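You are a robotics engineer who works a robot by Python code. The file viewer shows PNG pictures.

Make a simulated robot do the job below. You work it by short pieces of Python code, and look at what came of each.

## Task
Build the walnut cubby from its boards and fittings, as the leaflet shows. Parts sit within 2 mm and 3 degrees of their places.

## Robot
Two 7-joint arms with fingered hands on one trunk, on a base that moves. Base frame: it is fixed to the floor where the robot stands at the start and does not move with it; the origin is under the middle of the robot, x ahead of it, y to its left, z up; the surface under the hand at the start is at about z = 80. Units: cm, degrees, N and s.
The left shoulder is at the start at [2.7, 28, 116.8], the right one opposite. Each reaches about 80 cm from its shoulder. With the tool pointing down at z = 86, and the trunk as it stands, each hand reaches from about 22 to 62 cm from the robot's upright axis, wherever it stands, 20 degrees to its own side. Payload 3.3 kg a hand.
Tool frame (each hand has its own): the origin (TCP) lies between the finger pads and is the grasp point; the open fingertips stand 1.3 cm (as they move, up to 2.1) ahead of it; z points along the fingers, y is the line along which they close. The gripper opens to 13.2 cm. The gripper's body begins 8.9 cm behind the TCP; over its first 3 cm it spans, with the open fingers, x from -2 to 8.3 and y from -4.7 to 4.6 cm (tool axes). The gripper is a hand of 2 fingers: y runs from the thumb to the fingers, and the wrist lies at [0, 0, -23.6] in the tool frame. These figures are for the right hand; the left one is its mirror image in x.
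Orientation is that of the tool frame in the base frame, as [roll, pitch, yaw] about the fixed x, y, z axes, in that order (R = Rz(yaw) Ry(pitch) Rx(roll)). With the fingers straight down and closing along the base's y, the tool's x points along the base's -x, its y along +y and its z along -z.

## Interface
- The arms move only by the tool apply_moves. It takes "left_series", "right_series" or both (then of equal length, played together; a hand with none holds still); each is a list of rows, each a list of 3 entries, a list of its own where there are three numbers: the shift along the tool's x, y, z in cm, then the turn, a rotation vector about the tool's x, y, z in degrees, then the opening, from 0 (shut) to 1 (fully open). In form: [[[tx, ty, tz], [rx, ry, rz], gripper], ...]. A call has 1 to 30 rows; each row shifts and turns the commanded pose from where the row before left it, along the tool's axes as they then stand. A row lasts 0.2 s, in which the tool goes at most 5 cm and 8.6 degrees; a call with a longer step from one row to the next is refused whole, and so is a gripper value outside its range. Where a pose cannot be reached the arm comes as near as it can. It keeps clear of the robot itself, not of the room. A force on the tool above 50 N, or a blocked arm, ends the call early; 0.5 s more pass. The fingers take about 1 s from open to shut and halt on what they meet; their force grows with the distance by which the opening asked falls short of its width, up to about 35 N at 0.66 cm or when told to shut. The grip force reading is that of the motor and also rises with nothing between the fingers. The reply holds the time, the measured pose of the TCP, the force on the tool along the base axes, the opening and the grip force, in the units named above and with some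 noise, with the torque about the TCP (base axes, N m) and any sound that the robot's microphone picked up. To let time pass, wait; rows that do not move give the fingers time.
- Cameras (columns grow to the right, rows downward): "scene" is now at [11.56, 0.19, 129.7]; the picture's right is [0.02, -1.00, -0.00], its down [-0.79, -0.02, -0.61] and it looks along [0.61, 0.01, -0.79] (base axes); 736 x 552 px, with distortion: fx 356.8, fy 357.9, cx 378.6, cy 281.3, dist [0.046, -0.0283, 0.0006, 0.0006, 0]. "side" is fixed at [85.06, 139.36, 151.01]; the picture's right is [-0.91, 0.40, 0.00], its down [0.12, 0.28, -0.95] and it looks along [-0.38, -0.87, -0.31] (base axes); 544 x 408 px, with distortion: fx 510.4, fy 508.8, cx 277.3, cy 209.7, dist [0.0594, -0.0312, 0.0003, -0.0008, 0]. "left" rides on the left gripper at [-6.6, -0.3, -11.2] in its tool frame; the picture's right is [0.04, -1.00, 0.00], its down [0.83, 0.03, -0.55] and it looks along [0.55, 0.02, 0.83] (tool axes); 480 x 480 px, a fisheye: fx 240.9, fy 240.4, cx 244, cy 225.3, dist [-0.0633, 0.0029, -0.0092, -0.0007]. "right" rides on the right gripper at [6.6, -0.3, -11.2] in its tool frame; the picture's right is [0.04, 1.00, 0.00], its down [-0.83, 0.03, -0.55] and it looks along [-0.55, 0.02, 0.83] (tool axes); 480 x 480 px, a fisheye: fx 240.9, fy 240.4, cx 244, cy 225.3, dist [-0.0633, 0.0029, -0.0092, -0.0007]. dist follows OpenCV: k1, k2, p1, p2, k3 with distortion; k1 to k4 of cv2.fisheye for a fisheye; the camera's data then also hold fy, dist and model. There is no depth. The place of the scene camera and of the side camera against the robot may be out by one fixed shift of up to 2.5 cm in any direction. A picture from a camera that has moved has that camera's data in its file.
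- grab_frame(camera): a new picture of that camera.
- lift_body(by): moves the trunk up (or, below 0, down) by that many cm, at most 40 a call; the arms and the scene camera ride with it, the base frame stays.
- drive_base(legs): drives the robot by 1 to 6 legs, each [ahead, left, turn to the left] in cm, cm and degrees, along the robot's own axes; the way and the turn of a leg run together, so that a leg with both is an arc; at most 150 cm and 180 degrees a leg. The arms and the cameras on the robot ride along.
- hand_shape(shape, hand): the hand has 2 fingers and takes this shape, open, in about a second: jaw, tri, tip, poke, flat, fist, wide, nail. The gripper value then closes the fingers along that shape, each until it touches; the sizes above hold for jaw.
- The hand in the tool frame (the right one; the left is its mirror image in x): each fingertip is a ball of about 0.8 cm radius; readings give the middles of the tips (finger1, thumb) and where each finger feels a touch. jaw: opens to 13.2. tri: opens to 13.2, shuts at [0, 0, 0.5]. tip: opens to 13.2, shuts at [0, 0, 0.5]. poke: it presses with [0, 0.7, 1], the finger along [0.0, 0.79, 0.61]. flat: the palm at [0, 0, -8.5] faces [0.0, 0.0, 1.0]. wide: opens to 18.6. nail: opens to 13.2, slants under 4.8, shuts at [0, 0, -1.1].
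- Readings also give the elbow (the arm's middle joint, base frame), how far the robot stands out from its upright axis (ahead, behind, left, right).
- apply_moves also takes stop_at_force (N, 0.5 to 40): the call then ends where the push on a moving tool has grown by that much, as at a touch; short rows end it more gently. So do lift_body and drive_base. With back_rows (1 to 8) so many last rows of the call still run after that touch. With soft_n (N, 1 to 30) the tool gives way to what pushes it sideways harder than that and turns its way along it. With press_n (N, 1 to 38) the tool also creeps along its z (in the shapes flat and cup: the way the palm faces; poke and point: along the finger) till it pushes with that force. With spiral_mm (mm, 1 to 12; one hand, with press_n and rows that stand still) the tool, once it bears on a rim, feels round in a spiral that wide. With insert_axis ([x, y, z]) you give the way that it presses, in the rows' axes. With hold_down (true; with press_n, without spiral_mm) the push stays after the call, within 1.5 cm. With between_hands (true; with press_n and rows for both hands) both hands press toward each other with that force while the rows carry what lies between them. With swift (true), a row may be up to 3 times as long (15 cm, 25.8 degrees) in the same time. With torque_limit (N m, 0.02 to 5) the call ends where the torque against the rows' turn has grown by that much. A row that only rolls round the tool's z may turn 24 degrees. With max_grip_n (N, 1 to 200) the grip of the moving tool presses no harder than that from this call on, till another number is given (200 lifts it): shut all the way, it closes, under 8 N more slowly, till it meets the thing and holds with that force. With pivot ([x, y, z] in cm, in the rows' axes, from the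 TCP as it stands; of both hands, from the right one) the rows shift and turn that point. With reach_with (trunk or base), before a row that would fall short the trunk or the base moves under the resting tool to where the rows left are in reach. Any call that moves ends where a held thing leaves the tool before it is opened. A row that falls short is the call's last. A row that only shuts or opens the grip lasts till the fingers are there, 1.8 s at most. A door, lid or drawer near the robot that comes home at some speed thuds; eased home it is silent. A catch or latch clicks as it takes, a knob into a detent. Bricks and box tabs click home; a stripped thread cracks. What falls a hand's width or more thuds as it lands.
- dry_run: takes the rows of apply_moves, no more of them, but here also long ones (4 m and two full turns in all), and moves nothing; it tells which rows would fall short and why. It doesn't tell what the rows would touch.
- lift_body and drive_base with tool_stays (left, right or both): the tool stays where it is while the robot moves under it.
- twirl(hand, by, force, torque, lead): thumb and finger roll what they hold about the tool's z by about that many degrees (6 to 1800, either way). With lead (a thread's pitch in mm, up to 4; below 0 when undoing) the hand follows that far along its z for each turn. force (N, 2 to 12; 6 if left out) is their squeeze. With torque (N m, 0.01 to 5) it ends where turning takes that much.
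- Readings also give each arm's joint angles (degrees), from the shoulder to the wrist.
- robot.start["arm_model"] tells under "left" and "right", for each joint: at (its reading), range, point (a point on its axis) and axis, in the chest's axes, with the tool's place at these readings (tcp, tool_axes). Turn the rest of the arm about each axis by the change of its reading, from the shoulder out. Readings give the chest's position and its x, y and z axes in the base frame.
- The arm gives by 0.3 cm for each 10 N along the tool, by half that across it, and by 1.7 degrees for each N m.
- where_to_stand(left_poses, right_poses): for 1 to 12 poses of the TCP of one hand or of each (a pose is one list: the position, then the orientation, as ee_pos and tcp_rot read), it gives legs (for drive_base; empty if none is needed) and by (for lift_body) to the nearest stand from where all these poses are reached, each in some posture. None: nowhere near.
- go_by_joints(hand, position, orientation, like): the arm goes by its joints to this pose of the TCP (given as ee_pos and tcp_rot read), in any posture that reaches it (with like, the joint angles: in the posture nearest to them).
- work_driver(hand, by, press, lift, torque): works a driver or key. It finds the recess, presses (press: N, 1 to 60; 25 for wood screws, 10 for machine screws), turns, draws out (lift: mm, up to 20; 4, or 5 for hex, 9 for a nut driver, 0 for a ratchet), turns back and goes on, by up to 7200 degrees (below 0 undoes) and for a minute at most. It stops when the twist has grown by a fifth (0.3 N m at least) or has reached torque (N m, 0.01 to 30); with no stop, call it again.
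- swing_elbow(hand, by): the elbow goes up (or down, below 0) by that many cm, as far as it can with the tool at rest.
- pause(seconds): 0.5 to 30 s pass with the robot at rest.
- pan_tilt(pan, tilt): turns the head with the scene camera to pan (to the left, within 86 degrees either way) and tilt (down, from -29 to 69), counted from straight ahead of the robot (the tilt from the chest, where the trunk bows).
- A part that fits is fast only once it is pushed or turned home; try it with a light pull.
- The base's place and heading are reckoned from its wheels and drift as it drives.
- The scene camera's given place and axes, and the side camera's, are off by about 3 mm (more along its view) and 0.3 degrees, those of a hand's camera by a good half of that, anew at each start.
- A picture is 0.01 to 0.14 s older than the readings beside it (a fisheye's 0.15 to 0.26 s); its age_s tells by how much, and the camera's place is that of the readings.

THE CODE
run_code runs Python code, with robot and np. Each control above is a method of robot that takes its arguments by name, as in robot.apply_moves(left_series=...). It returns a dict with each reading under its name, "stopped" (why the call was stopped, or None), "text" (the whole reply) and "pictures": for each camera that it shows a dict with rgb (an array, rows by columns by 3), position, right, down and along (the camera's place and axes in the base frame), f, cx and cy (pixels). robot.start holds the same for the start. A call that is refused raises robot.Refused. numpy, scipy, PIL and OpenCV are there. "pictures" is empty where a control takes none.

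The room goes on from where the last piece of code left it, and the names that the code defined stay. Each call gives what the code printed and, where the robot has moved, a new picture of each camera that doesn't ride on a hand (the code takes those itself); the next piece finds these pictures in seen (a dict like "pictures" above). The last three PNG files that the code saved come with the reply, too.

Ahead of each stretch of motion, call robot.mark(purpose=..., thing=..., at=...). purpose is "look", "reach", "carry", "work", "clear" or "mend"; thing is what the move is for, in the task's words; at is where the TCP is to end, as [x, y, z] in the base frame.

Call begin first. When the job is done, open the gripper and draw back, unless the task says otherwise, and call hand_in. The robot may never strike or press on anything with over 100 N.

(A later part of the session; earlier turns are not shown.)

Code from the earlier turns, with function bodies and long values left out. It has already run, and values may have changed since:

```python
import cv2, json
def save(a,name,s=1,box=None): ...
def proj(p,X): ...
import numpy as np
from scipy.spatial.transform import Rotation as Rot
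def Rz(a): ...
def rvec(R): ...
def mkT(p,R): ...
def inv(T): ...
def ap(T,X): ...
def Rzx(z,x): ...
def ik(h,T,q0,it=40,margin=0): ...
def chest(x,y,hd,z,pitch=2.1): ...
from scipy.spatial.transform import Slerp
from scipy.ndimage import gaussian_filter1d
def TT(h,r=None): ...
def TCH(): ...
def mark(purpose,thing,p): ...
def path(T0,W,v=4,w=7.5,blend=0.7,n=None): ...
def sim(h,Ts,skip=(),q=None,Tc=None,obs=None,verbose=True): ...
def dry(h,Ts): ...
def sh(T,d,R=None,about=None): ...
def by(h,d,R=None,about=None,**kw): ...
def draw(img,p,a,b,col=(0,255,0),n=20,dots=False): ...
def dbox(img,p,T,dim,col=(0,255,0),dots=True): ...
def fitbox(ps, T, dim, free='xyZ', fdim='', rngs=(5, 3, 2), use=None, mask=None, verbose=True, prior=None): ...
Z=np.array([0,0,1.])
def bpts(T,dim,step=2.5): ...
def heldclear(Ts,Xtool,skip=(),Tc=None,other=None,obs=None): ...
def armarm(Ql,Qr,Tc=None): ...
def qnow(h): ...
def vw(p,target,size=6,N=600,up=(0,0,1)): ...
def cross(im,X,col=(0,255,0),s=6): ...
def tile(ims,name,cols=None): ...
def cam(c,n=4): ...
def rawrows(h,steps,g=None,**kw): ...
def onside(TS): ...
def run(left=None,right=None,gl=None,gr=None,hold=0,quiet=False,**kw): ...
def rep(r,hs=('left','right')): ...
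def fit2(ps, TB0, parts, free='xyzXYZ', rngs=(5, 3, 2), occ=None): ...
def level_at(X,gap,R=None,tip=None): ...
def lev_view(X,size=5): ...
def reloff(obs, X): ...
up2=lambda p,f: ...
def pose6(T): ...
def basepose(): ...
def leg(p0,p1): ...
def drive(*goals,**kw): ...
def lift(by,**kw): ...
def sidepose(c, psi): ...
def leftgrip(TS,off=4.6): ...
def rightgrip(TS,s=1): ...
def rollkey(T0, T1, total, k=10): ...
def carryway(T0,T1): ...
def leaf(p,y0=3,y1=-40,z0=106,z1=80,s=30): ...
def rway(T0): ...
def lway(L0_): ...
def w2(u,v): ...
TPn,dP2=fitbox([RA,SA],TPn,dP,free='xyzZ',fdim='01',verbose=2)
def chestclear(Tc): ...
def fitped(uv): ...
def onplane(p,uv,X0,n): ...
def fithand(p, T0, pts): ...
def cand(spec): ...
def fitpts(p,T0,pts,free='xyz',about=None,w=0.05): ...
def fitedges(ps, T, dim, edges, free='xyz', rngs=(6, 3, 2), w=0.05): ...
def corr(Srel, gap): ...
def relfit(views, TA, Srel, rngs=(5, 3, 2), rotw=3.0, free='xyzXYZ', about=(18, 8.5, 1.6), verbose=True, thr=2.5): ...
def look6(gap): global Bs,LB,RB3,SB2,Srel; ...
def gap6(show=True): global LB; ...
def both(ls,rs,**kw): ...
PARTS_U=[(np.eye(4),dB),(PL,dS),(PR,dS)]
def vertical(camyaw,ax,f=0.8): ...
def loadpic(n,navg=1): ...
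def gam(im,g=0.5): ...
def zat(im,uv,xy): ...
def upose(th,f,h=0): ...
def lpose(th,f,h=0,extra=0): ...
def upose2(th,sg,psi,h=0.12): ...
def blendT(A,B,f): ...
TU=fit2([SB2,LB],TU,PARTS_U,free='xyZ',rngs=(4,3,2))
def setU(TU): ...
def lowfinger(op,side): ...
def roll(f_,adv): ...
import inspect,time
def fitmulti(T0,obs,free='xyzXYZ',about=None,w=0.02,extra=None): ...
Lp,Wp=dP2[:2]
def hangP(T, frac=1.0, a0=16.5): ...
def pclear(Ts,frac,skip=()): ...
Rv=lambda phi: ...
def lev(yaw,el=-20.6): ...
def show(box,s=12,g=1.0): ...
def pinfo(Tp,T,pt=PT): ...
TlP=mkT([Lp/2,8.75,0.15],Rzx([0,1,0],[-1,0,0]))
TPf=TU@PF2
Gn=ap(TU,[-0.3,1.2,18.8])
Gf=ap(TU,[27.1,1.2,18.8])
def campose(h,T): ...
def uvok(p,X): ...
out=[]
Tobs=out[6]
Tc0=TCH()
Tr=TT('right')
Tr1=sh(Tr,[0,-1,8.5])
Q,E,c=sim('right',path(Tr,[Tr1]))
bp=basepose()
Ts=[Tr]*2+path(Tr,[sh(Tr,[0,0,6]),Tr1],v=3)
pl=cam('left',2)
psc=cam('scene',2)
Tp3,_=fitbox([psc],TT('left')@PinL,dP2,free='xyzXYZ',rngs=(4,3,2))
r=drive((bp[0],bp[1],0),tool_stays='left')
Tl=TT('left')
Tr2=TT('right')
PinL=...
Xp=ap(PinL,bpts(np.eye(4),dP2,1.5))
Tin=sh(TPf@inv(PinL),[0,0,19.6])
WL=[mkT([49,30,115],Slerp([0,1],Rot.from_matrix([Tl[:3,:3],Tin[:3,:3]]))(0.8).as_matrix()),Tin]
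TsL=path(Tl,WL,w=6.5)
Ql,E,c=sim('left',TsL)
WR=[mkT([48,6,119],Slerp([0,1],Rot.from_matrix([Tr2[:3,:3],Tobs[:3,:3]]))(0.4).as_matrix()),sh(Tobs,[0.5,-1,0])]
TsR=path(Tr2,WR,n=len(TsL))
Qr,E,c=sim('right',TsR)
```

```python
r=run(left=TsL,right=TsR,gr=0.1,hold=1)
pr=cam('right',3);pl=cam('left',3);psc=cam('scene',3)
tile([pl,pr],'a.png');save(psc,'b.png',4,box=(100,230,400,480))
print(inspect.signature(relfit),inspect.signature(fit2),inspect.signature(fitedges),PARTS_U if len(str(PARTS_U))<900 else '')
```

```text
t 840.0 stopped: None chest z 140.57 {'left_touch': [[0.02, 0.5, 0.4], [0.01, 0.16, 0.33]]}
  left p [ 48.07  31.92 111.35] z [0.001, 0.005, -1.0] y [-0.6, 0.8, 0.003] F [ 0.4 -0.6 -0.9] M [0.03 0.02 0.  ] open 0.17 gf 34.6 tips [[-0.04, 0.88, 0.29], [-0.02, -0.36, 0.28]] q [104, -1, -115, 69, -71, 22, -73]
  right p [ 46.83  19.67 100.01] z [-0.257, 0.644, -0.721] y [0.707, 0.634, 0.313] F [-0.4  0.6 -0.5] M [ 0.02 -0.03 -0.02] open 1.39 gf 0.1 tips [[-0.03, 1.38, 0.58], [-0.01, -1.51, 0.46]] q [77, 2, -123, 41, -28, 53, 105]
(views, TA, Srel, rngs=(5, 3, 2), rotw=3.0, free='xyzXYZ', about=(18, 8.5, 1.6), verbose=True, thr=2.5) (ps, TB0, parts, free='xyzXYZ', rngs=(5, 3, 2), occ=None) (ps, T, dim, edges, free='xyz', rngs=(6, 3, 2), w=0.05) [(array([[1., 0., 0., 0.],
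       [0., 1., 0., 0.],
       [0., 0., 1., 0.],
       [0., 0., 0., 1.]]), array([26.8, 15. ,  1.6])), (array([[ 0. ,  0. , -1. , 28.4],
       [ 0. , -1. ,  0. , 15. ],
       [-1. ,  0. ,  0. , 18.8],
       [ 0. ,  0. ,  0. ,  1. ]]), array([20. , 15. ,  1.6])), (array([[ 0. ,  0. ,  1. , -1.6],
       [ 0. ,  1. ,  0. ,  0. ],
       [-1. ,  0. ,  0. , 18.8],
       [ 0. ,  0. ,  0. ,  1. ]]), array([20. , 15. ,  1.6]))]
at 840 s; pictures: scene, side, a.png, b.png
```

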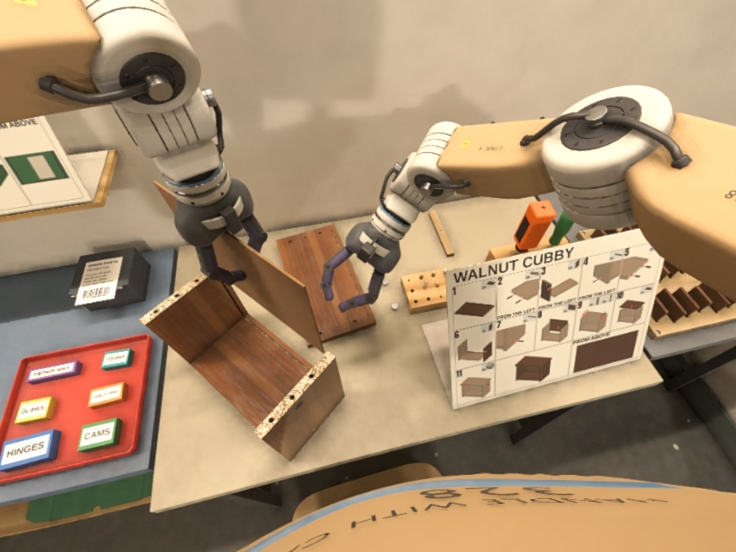

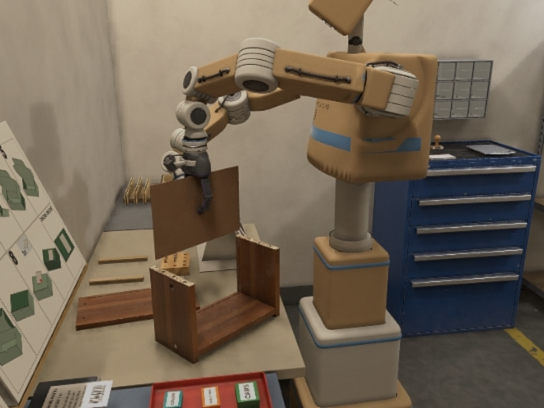

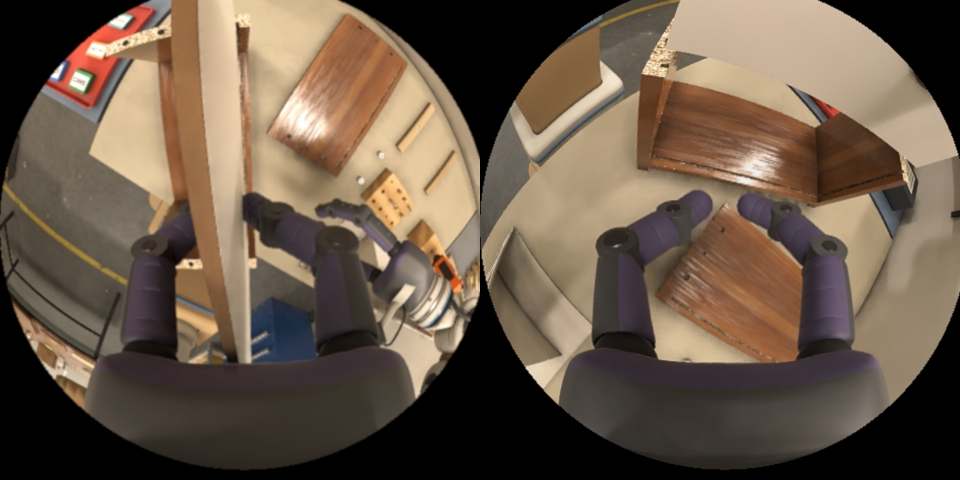

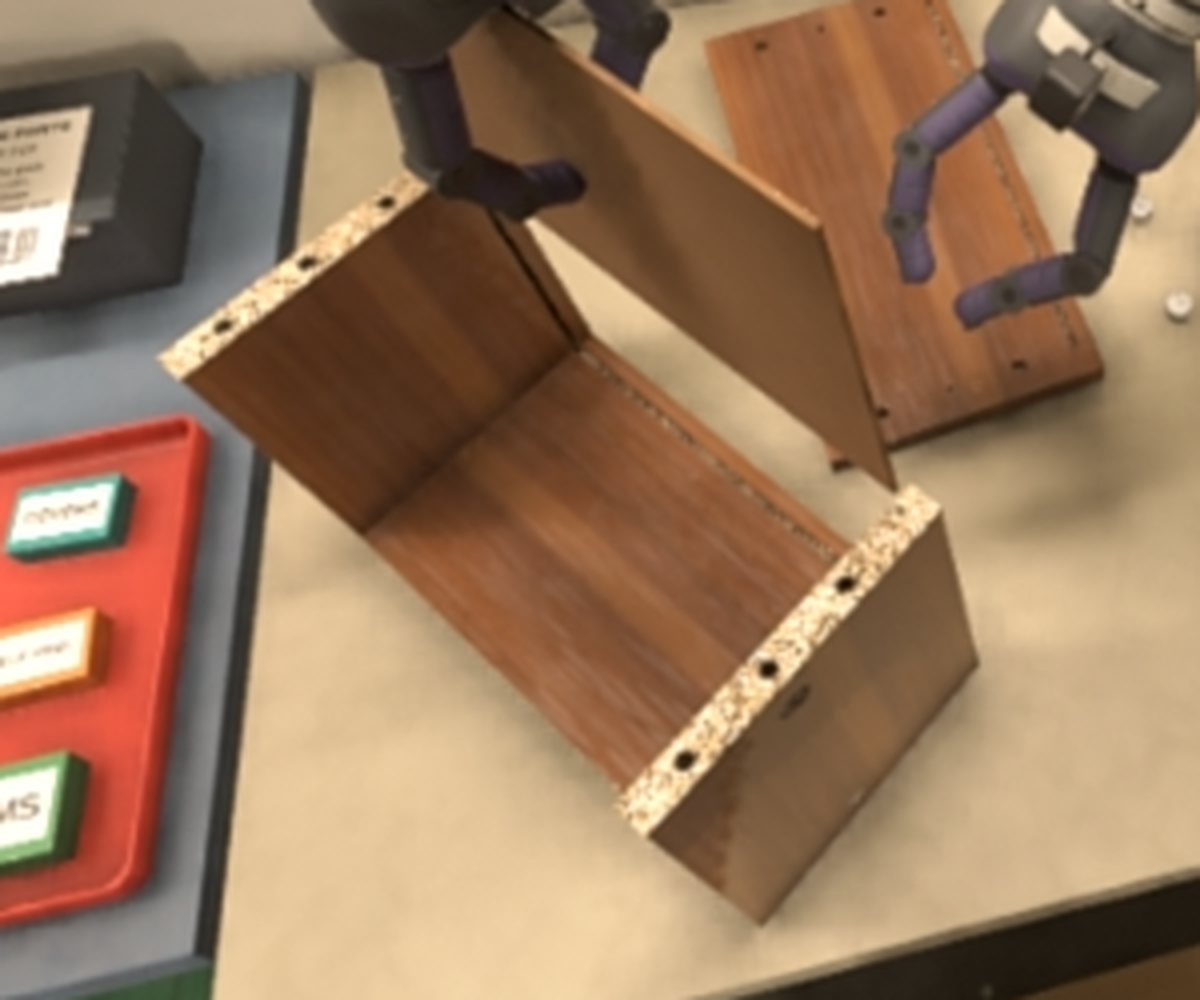

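```python
def ends(ps,size=7,N=420,dz=0.7,name='a.png',f=None):
    ims=[]
    for X in (Gn,Gf):
        for p in ps:
            up=(0,0,1) if p['name']!='left' else TU[:3,0]*(1 if X is Gn else -1)
            im=vw(p,X+dz*Z,size,N,up=up)
            if f: f(im)
            ims.append(im)
    tile(ims,name,len(ps));return ims
ends([pl,pr,psc])
```

```text
at 840 s; pictures: a.png
```

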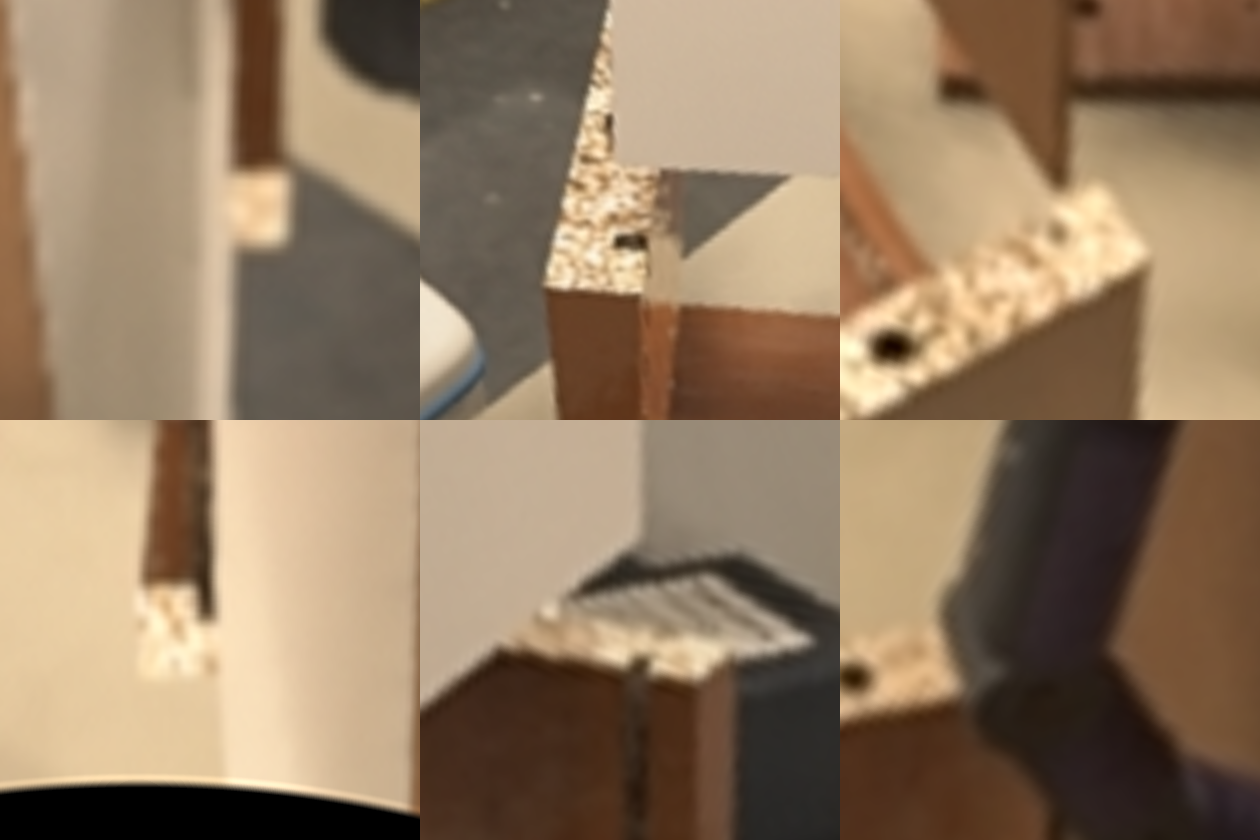

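```python
zt=18.8
def E_(*L): return [(np.array(a,float),np.array(b,float)) for a,b in L]
Ur_r=E_(([-1.6,0.2,zt],[-1.6,6,zt]),([-1.5,0,zt],[-0.1,0,zt]),([-1.6,0,zt-0.3],[-1.6,0,6]),([0,0,zt-0.3],[0,0,8]),([0,1.6,zt],[0,3,zt]),([3,0,0],[22,0,0]))
Uf_r=E_(([26.8,1.6,zt],[26.8,5,zt]),([26.8,0,zt-0.3],[26.8,0,4]),([28.4,0,zt-0.3],[28.4,0,6]),([26.8,15,14],[26.8,15,3]))
Ur_s=E_(([-1.6,0.3,zt],[-1.6,14.7,zt]),([0,3,zt],[0,14.7,zt]),([-1.6,0,zt-0.5],[-1.6,0,0]),([-1.6,15,zt-0.5],[-1.6,15,0]),([-1.6,0.5,-1.2],[-1.6,14.5,-1.2]),([8,15,1.6],[26,15,1.6]),([9,0,1.6],[25,0,1.6]))
Uf_s=E_(([26.8,5,zt],[26.8,14.7,zt]),([28.4,5,zt],[28.4,14.7,zt]),([26.8,15,zt-0.5],[26.8,15,3]),([26.9,15,zt],[28.3,15,zt]))
Ur_l=E_(([-1.5,0,zt],[-0.1,0,zt]),([-1.6,0.1,zt],[-1.6,0.9,zt]),([0,0.1,zt],[0,0.9,zt]),([0,0,zt-1],[0,0,8]),([0,8,zt],[0,12,zt]),([-1.6,8,zt],[-1.6,12,zt]))
Uf_l=E_(([26.9,0,zt],[28.3,0,zt]),([26.8,0,zt-0.5],[26.8,0,4]),([26.8,8,zt],[26.8,14.5,zt]),([28.4,8,zt],[28.4,14.5,zt]),([26.8,0.1,zt],[26.8,0.9,zt]),([28.4,0.1,zt],[28.4,0.9,zt]))
def showE(p,T,E,img,col=(0,255,0)):
    for a,b in E: draw(img,p,ap(T,a),ap(T,b),col,n=8,dots=True)
Bs,S=relfit([(pr,Ur_r,Uf_r),(psc,Ur_s,Uf_s),(pl,Ur_l,Uf_l)],TU,np.eye(4),rngs=(6,4,3,2),free='Y',about=(26.8,7.5,0.8))
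print('far side lean',rvec(S[:3,:3]).round(2),ap(S,[26.8,1.2,zt]).round(2))
P_r=E_(([0.3,Wp,0],[Lp-0.5,Wp,0]),([0,Wp-0.2,0],[0,Wp-2.5,0]),([Lp,Wp-0.3,0],[Lp,Wp-6,0]))
P_s=E_(([1,Wp,0.3],[21,Wp,0.3]),([0,1,0],[0,Wp-1.5,0]),([0.5,0,0],[9,0,0]))
P_l=E_(([0.3,Wp,0],[6,Wp,0]),([16,Wp,0],[Lp-0.3,Wp,0]),([16,0,0.3],[22,0,0.3]))
def meas():
    S0=inv(TU)@TT('left')@PinL
    Bs,S=relfit([(pr,Ur_r+Uf_r,P_r),(psc,Ur_s+Uf_s,P_s),(pl,Ur_l+Uf_l,P_l)],TU,S0,rngs=(6,4,3,2),about=tuple(ap(S0,[Lp/2,Wp,0])))
    print('near corner',ap(S,[0,Wp,0.15]).round(2),'far',ap(S,[Lp,Wp,0.15]).round(2),'top mid',ap(S,[Lp/2,0,0.15]).round(2));return Bs,S
Bs,S=meas()
ims=[]
for X in (Gn,Gf):
    for p,B in zip((pr,psc,pl),Bs):
        im=vw(p,X+0.7*Z,8,420,up=(0,0,1) if p['name']!='left' else TU[:3,0])
        for P,d in PARTS_U[1:]: dbox(im['rgb'],im,B@P,d)
        dbox(im['rgb'],im,B@S,dP2,(255,0,0));ims.append(im)
        for y in (1.0,1.4):
            for x in (-0.6,0,26.8,27.4): cross(im,ap(B,[x,y,zt]),(0,255,255),2)
tile(ims,'a.png',3)
```

```text
right [ 0.14  0.22  0.33  1.51  0.49 -0.94] [(12, -0.0), (12, -0.1), (12, -0.4), (11, -0.1), (11, -0.2), (11, 0.7), (9, -0.1), (12, 0.2), (11, 0.2), (6, 0.2)]
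scene [-0.01  0.03  0.09  0.11 -0.09 -0.09] [(12, 0.2), (12, -0.2), (12, -0.2), (12, 0.1), (12, 0.1), (12, -0.1), (12, 0.2), (12, 0.2), (12, -0.2), (12, 0.2), (12, 0.2)]
left [-0.11 -0.04  0.01  0.02 -0.02  0.28] [(12, -0.3), (12, 0.4), (12, -0.3), (10, 0.6), (8, -0.6), (9, -0.0), (12, 0.1), (12, 0.0), (12, 0.3), (12, -0.1), (12, 0.2), (12, -0.4)]
far side lean [ 0.   -0.56  0.  ] [26.62  1.2  18.8 ]
right [ 0.06 -0.07  0.06  0.04 -0.27 -0.29] [(12, 0.1), (12, -0.1), (12, 0.2), (10, -0.3), (11, 0.1), (6, -0.0), (8, -0.0), (12, -0.1), (12, 0.0), (7, 0.1), (12, -0.0), (9, -0.1), (8, -0.0)]
scene [-0.02  0.05 -0.17  0.03 -0.13 -0.09] [(12, 0.1), (11, -0.3), (12, -0.0), (12, 0.0), (12, 0.1), (12, 0.1), (12, 0.0), (12, 0.3), (12, -0.2), (12, 0.2), (12, 0.2), (12, -0.2), (11, 0.2), (11, 0.3)]
left [-0.14 -0.18 -0.15  0.15  0.15  0.26] [(12, -0.2), (12, 0.5), (12, -0.2), (11, 0.6), (10, -0.6), (9, -0.1), (12, -0.2), (12, 0.0), (12, 0.4), (12, -0.1), (12, 0.1), (12, -0.6), (12, -0.1), (11, 0.5), (12, 0.0)]
near corner [-0.66  1.09 20.66] far [27.21  1.34 21.01] top mid [13.04  1.35 39.13]
at 840 s; pictures: a.png
```

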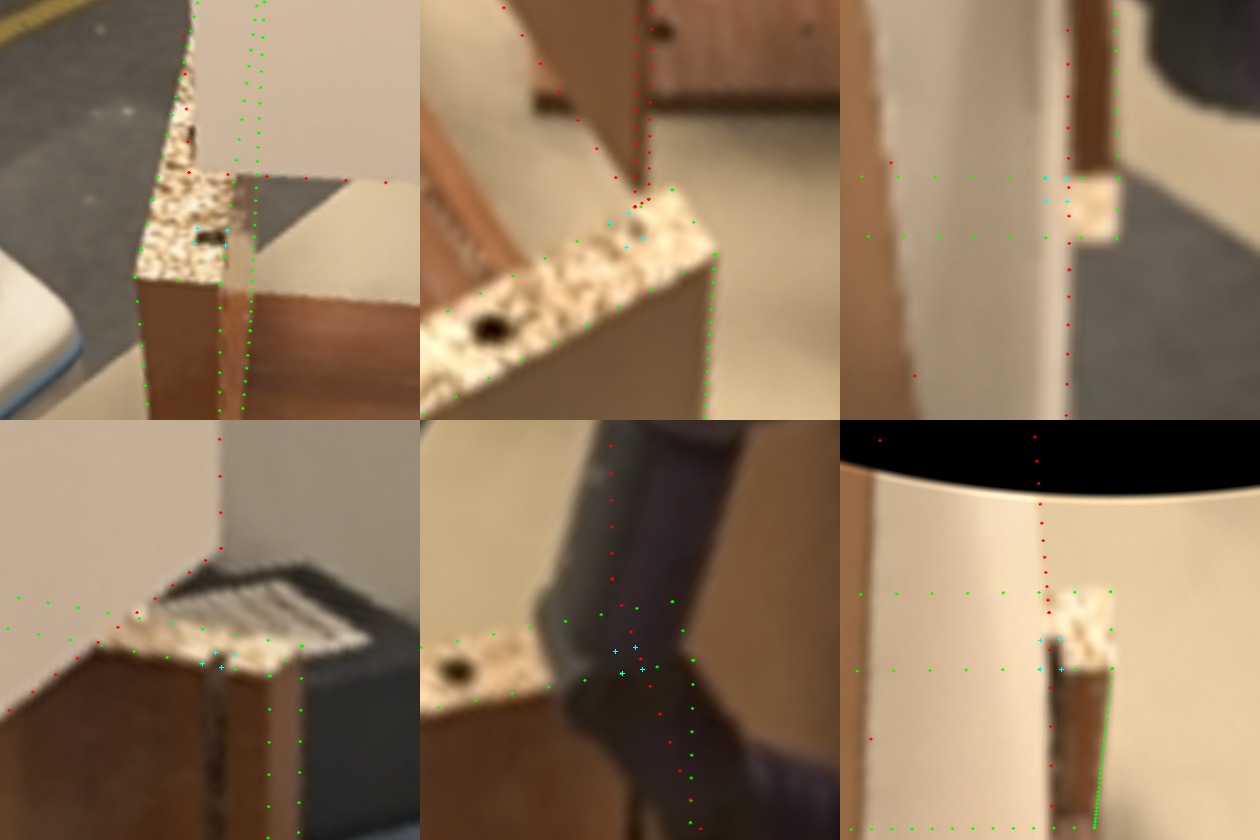

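```python
def corr(S,zlow,tilt=None,gain=1.0,xs=13.4):
    a=ap(S,[0,Wp,0.15]);b=ap(S,[Lp,Wp,0.15]);m_=(a+b)/2
    yaw=-np.degrees((b[1]-a[1])/Lp)*gain;d=np.array([xs-m_[0],1.2-m_[1],0])*gain;d[2]=zlow-min(a[2],b[2])
    return TU[:3,:3]@d,yaw,ap(TU,m_)
d,yaw,c=corr(S,19.05,xs=13.36);print(d,yaw)
r=by('left',d,Rz(yaw),c,n=4,hold=1,check=False)
pr=cam('right',3);pl=cam('left',3);psc=cam('scene',3)
Bs,S=meas()
def showfit(size=5):
    ims=[]
    for X in (Gn,Gf):
        for p,B in zip((pr,psc,pl),Bs):
            im=vw(p,X+0.2*Z,size,420,up=(0,0,1) if p['name']!='left' else TU[:3,0]);ims.append(im)
    tile(ims,'a.png',3)
showfit()
```

```text
[ 0.08  0.04 -1.61] -0.5163700067261708
t 841.2 stopped: None chest z 140.57 {'left_touch': [[-0.02, 0.56, 0.34], [0.0, 0.27, 0.26]]}
  left p [ 48.27  31.93 109.86] z [-0.003, 0.007, -1.0] y [-0.593, 0.805, 0.007] F [-0.4  1.1 -0.4] M [ 0.    0.   -0.05] open 0.17 gf 35.1 tips [[-0.04, 0.88, 0.29], [-0.02, -0.36, 0.28]] q [102, -1, -116, 68, -70, 21, -73]
right [ 0.05 -0.07  0.08  0.17 -0.12 -0.33] [(12, 0.0), (12, -0.0), (12, 0.2), (11, -0.2), None, (6, -0.2), (2, 0.6), (12, -0.2), (12, -0.0), (4, 0.2), (12, 0.1), (12, 0.1), (12, -0.2)]
scene [-0.02  0.08 -0.18 -0.08 -0.16 -0.12] [(12, 0.1), (11, -0.2), (12, 0.0), (12, 0.1), (12, 0.1), (12, 0.1), (12, 0.1), (12, 0.2), (12, -0.3), (12, 0.1), (12, 0.1), (12, -0.3), (12, -0.0), (12, 0.2)]
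left [-0.04 -0.29 -0.05  0.2   0.06  0.09] [(12, 0.0), (12, 0.3), (12, -0.2), (11, 0.2), (8, -0.6), (8, 0.2), (12, -0.6), (12, 0.1), (12, 0.4), (12, -0.2), (12, 0.1), (12, -0.2), (12, -0.1), (12, 0.8), (12, -0.0)]
near corner [-0.65  1.25 19.11] far [27.23  1.3  19.39] top mid [13.11  1.35 37.54]
at 841 s; pictures: scene, side, a.png
```

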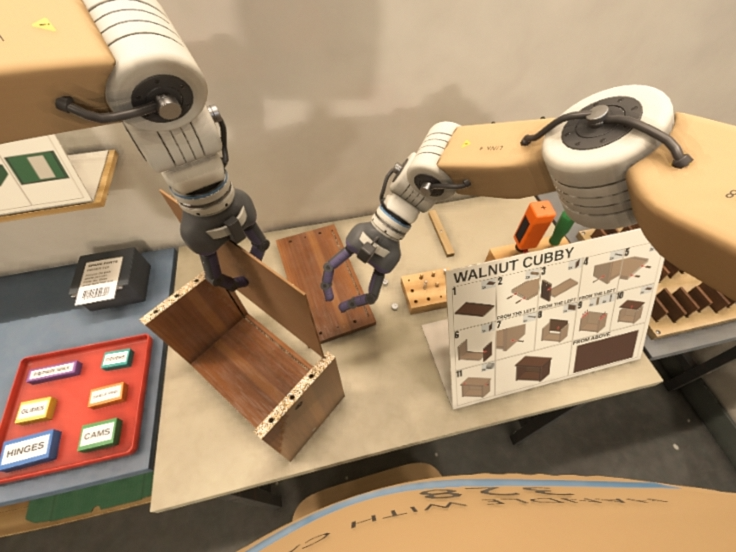

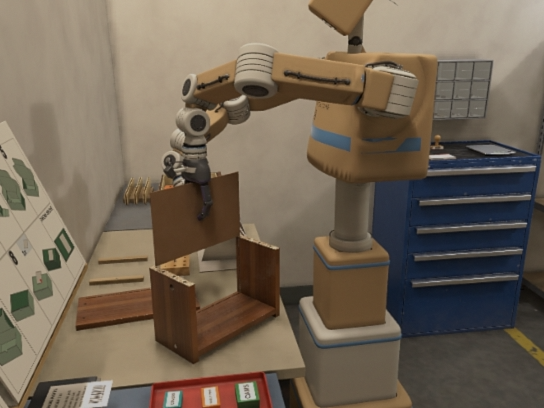

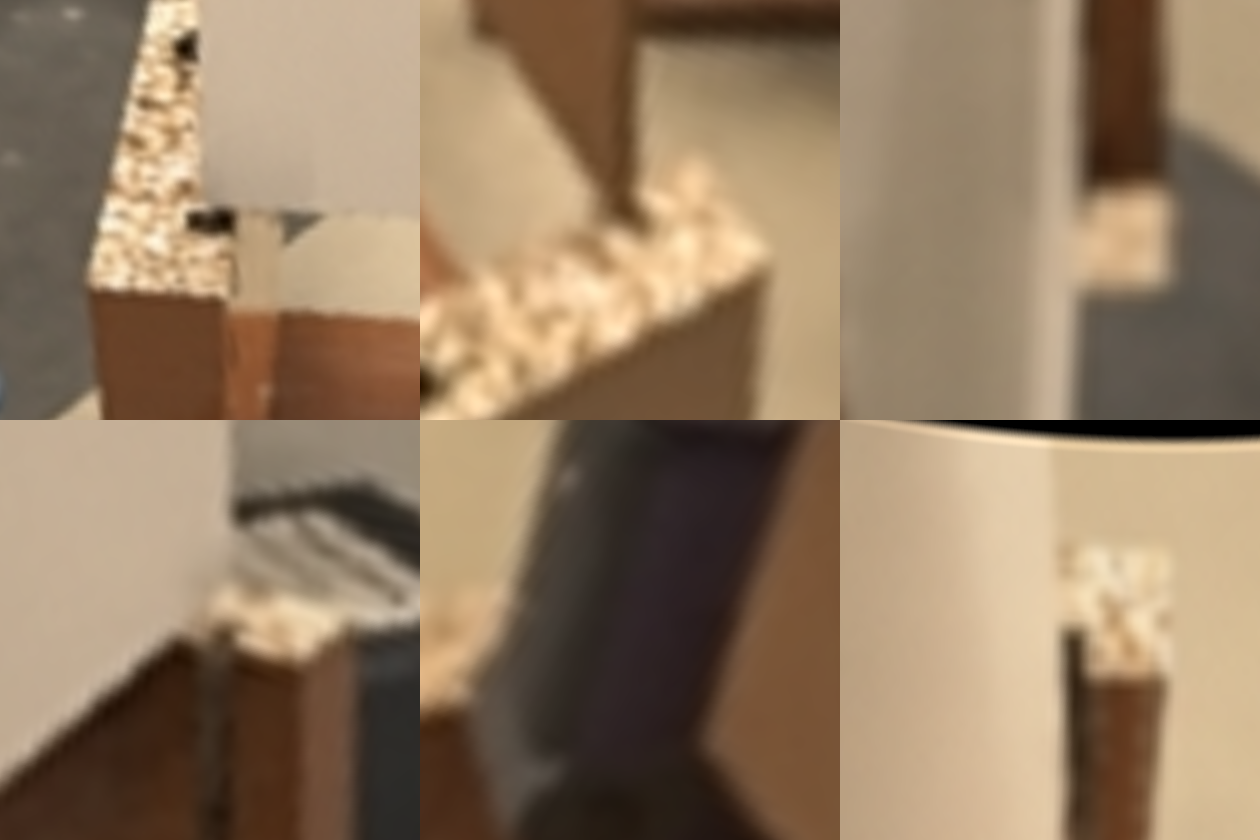

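```python
def ymeas(pl,B,zz=18.8):
    # distance from the side's rear edge to the panel's white face, at both ends, in the left camera
    out=[]
    for x0 in (-0.3,27.1):
        def prof(xa,xb):
            ys=np.arange(-0.8,2.2,0.02);X=np.stack([ap(B,[[x,y,zz] for y in ys]) for x in np.linspace(xa,xb,5)]);u=proj(pl,X.reshape(-1,3)).reshape(5,-1,2).astype(np.float32)
            return ys,cv2.remap(pl['rgb'].astype(np.float32),u[...,0],u[...,1],cv2.INTER_CUBIC).mean((0,2))
        s=1 if x0<0 else -1
        ys,v=prof(x0+s*0.9,x0+s*1.5)      # over the side's inner face
        out.append(v)
        g=np.gradient(gaussian_filter1d(v,2));i=np.argmin(np.where(ys<0.5,g,0));j=np.argmax(np.where(ys>0.6,g,0))
        print('end',x0,'rear %.2f panel %.2f diff %.2f'%(ys[i],ys[j],ys[j]-ys[i]),v[::5].round().astype(int).tolist())
ymeas(pl,Bs[2])
c=ap(TU,[13.4,1.2,19.2])
r=by('left',TU[:3,:3]@[-0.02,-0.17,-0.1],Rz(-0.37),c,n=3,hold=1,check=False)
pr=cam('right',3);pl=cam('left',3);psc=cam('scene',3)
Bs,S=meas();showfit();ymeas(pl,Bs[2])
```

```text
end -0.3 rear 0.06 panel 1.12 diff 1.06 [148, 142, 135, 127, 120, 116, 111, 105, 89, 67, 52, 46, 44, 44, 43, 42, 41, 46, 69, 106, 143, 163, 165, 157, 144, 135, 132, 132, 133, 132]
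end 27.1 rear 0.10 panel 1.22 diff 1.12 [185, 186, 186, 186, 186, 186, 187, 189, 182, 141, 95, 81, 72, 63, 61, 62, 62, 55, 46, 51, 106, 171, 195, 197, 197, 197, 195, 193, 190, 187]
t 842.1 stopped: None chest z 140.57 {'left_touch': [[0.03, 0.49, 0.42], [-0.03, 0.24, 0.27]]}
  left p [ 48.44  31.79 109.53] z [-0.0, 0.006, -1.0] y [-0.593, 0.805, 0.005] F [ 0.1  0.3 -1.5] M [-0.01 -0.01 -0.03] open 0.17 gf 35.0 tips [[-0.04, 0.88, 0.29], [-0.02, -0.36, 0.28]] q [102, -2, -116, 67, -70, 21, -74]
right [-0.06 -0.03 -0.06  1.19  0.02 -0.95] [(12, 0.0), (12, -0.1), (12, -0.4), (11, -0.0), None, (12, 1.3), (2, 1.1), (12, 0.3), (11, 0.3), (3, 0.3), (12, 0.1), (9, -0.1), (12, 0.1)]
scene [-0.02  0.07 -0.17 -0.03 -0.16 -0.11] [(12, 0.1), (11, -0.3), (12, 0.0), (12, 0.0), (12, 0.1), (12, 0.1), (12, 0.1), (12, 0.2), (12, -0.3), (12, 0.2), (12, 0.2), (12, -0.3), (11, 0.0), (10, 0.3)]
left [ 0.1  -0.24 -0.36  0.08  0.45  0.13] [(12, -0.0), (12, 0.6), (12, 0.0), (11, 0.2), (7, -1.0), (9, -0.2), (12, -0.1), (12, -0.0), (12, 0.5), (12, -0.1), (12, 0.3), (12, -0.8), (12, -0.2), (12, 0.1), (12, 0.0)]
near corner [-0.56  1.04 19.01] far [27.32  1.19 19.35] top mid [13.15  1.24 37.47]
end -0.3 rear 0.04 panel 0.86 diff 0.82 [142, 136, 130, 124, 117, 112, 107, 99, 83, 62, 48, 42, 41, 41, 40, 48, 76, 115, 150, 168, 171, 163, 149, 139, 134, 134, 134, 133, 131, 130]
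end 27.1 rear 0.10 panel 1.04 diff 0.94 [185, 186, 186, 185, 185, 184, 184, 185, 177, 134, 90, 74, 69, 65, 62, 64, 67, 68, 103, 168, 198, 199, 198, 197, 196, 194, 191, 187, 184, 182]
at 842 s; pictures: scene, side, a.png
```

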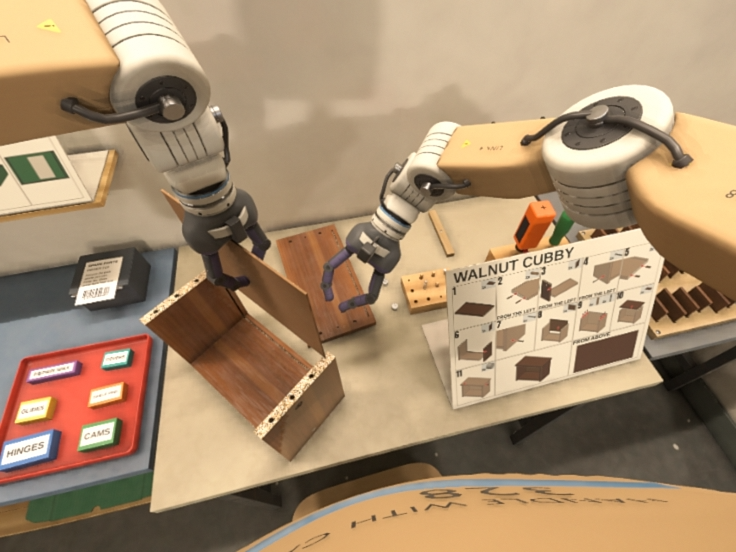

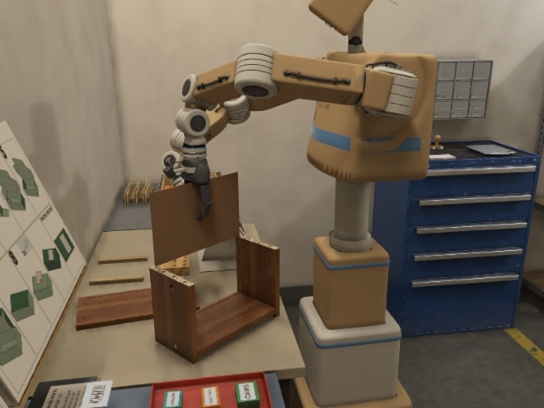

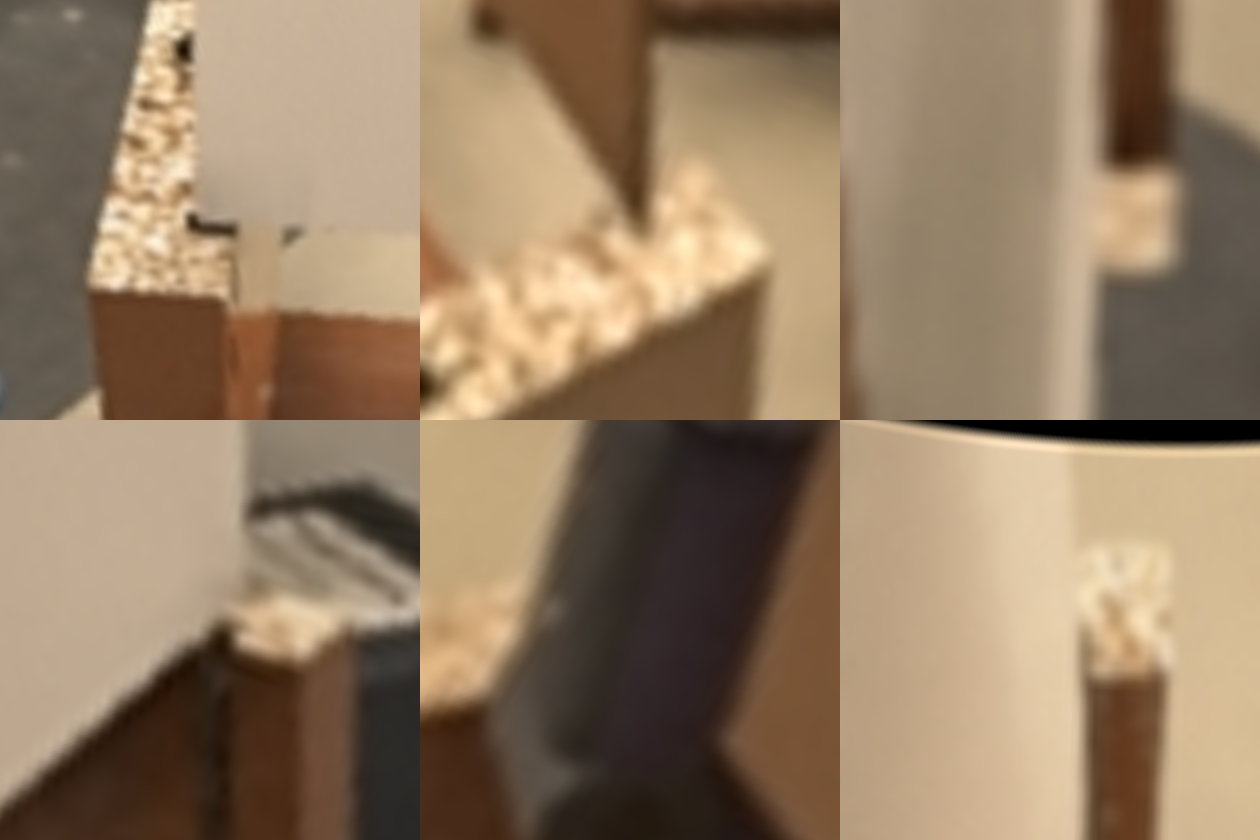

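```python
Tl=TT('left');U3=TU[:3,:3]
def dl(v): return Tl[:3,:3].T@U3@np.array(v,float)
r=rawrows('left',[dl([0,0.14,0]),dl([0,0,0]),dl([0,0,-0.15]),dl([0,0,-0.15]),dl([0,0,-0.12]),dl([0,0,0])],stop_at_force=5);rep(r,'left')
pr=cam('right',3);pl=cam('left',3);psc=cam('scene',3)
Bs,S=meas();showfit();ymeas(pl,Bs[2])
```

```text
t 843.6 stopped: None chest z 140.57 {'left_touch': [[0.02, 0.44, 0.41], [-0.02, 0.14, 0.3]]}
  left p [ 48.37  31.93 109.09] z [-0.0, 0.006, -1.0] y [-0.593, 0.805, 0.005] F [ 0.5 -0.5 -1.5] M [ 0.   -0.01  0.  ] open 0.17 gf 34.8 tips [[-0.04, 0.88, 0.29], [-0.02, -0.36, 0.28]] q [101, -2, -117, 67, -70, 20, -74]
right [ 0.02 -0.06  0.1   1.38  0.03 -0.68] [(12, -0.1), (12, -0.1), (12, -0.6), (10, -0.2), (2, -1.3), (10, 0.9), (1, -0.9), (12, 0.2), (11, 0.3), (1, 0.2), (11, 0.0), (10, 0.0), (11, 0.1)]
scene [ 0.01  0.06 -0.17 -0.01 -0.09 -0.08] [(12, 0.1), (12, -0.2), (12, -0.1), (12, 0.0), (12, 0.1), (12, 0.1), (12, 0.1), (12, 0.3), (12, -0.2), (12, 0.1), (12, 0.2), (12, -0.6), (12, 0.0), (11, 0.2)]
left [ 0.05 -0.17 -0.31  0.12  0.15  0.22] [(12, -0.2), (12, 0.6), (12, -0.1), (11, 0.5), (7, -0.7), (9, 0.1), (12, 0.3), (12, 0.0), (12, 0.5), (11, -0.1), (12, 0.4), (12, -0.6), (12, -0.1), (12, 0.1), (12, -0.1)]
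near corner [-0.58  1.13 18.42] far [27.3   1.24 18.82] top mid [13.1   1.29 36.91]
end -0.3 rear 0.08 panel 0.94 diff 0.86 [134, 128, 121, 114, 107, 98, 92, 86, 78, 64, 52, 46, 43, 41, 38, 34, 46, 84, 132, 167, 178, 175, 165, 151, 140, 137, 137, 137, 136, 134]
end 27.1 rear 0.10 panel 1.08 diff 0.98 [189, 190, 190, 190, 190, 190, 189, 190, 178, 134, 94, 81, 71, 64, 62, 63, 65, 59, 72, 143, 198, 206, 204, 203, 202, 200, 198, 195, 191, 189]
at 844 s; pictures: scene, side, a.png
```

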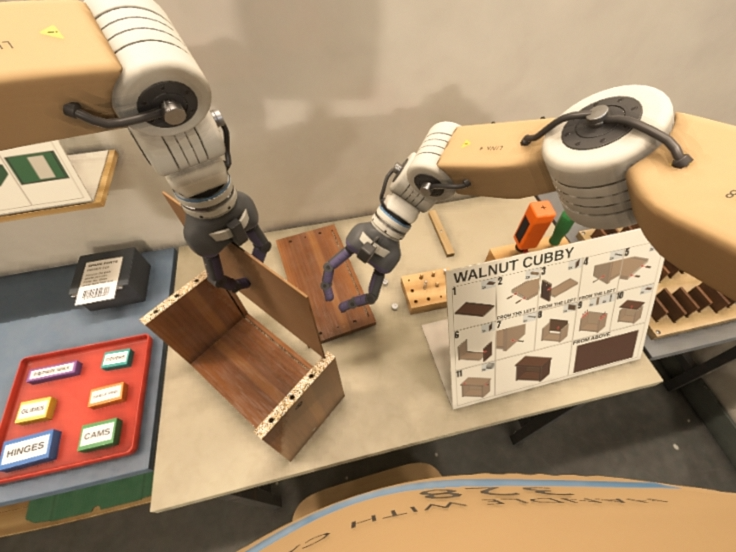

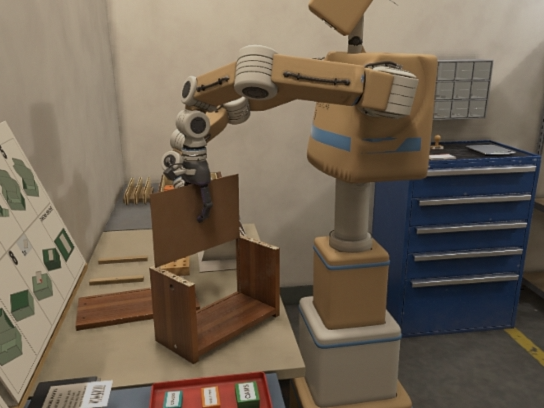

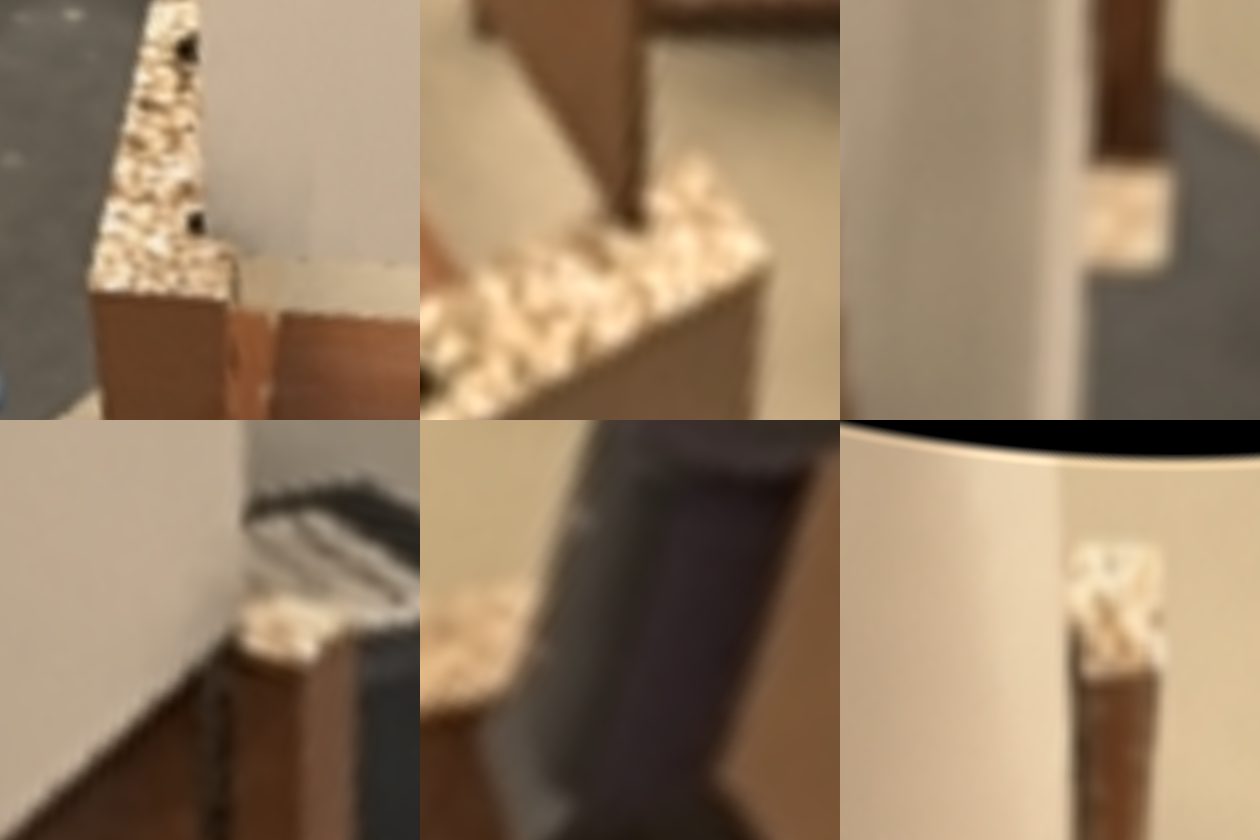

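```python
r=rawrows('left',[dl([-0.02,-0.04,0]),dl([0,0,-0.1]),dl([0,0,-0.15]),dl([0,0,-0.15]),dl([0,0,-0.2]),dl([0,0,-0.2]),dl([0,0,-0.2]),dl([0,0,0])],stop_at_force=4);rep(r,'left')
pr=cam('right',3);pl=cam('left',3);psc=cam('scene',3)
Bs,S=meas();showfit();ymeas(pl,Bs[2])
```

```text
t 845.7 stopped: None chest z 140.58 {'left_touch': [[0.02, 0.56, 0.44], [-0.06, 0.22, 0.34]]}
  left p [ 48.35  31.82 108.17] z [-0.002, 0.003, -1.0] y [-0.592, 0.806, 0.003] F [-0.5 -0.1  0. ] M [ 0.02 -0.09  0.06] open 0.17 gf 34.6 tips [[-0.04, 0.88, 0.29], [-0.02, -0.36, 0.28]] q [100, -2, -117, 67, -68, 20, -74]
right [ 0.12 -0.04 -0.01  1.6   0.05 -1.09] [(12, -0.2), (12, 0.0), (12, -0.4), (11, 0.3), (12, 0.8), (12, 0.5), (2, -0.2), (12, 0.3), (11, 0.2), None, (11, -0.1), (8, 0.2), (12, 0.1)]
scene [ 0.03  0.09 -0.16 -0.01  0.01 -0.01] [(12, 0.2), (12, -0.2), (12, -0.1), (12, -0.0), (12, 0.0), (12, -0.1), (12, -0.0), (12, 0.3), (12, -0.2), (12, 0.2), (12, 0.1), (12, -0.0), (10, -0.1), (12, -0.1)]
left [-0.11 -0.31 -0.1   0.09 -0.77  0.24] [(12, -0.3), (12, 0.3), (12, -0.4), (12, 0.4), (7, -0.3), (7, 0.4), (12, 0.5), (12, 0.2), (12, 0.1), (8, -0.1), (12, 0.4), (12, -0.3), (12, 0.1), (12, -0.1), (5, -0.3)]
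near corner [ 0.02  1.03 16.53] far [27.78  1.08 19.09] top mid [12.22  1.43 36.02]
end -0.3 rear 0.00 panel 0.90 diff 0.90 [99, 96, 94, 93, 93, 94, 94, 88, 73, 58, 47, 40, 38, 37, 35, 40, 67, 116, 161, 183, 186, 180, 170, 158, 151, 147, 144, 142, 139, 137]
end 27.1 rear 0.04 panel 0.92 diff 0.88 [191, 192, 192, 192, 191, 190, 191, 188, 157, 99, 79, 71, 66, 64, 68, 76, 79, 130, 198, 210, 207, 207, 207, 206, 203, 200, 196, 192, 190, 187]
at 846 s; pictures: scene, side, a.png
```

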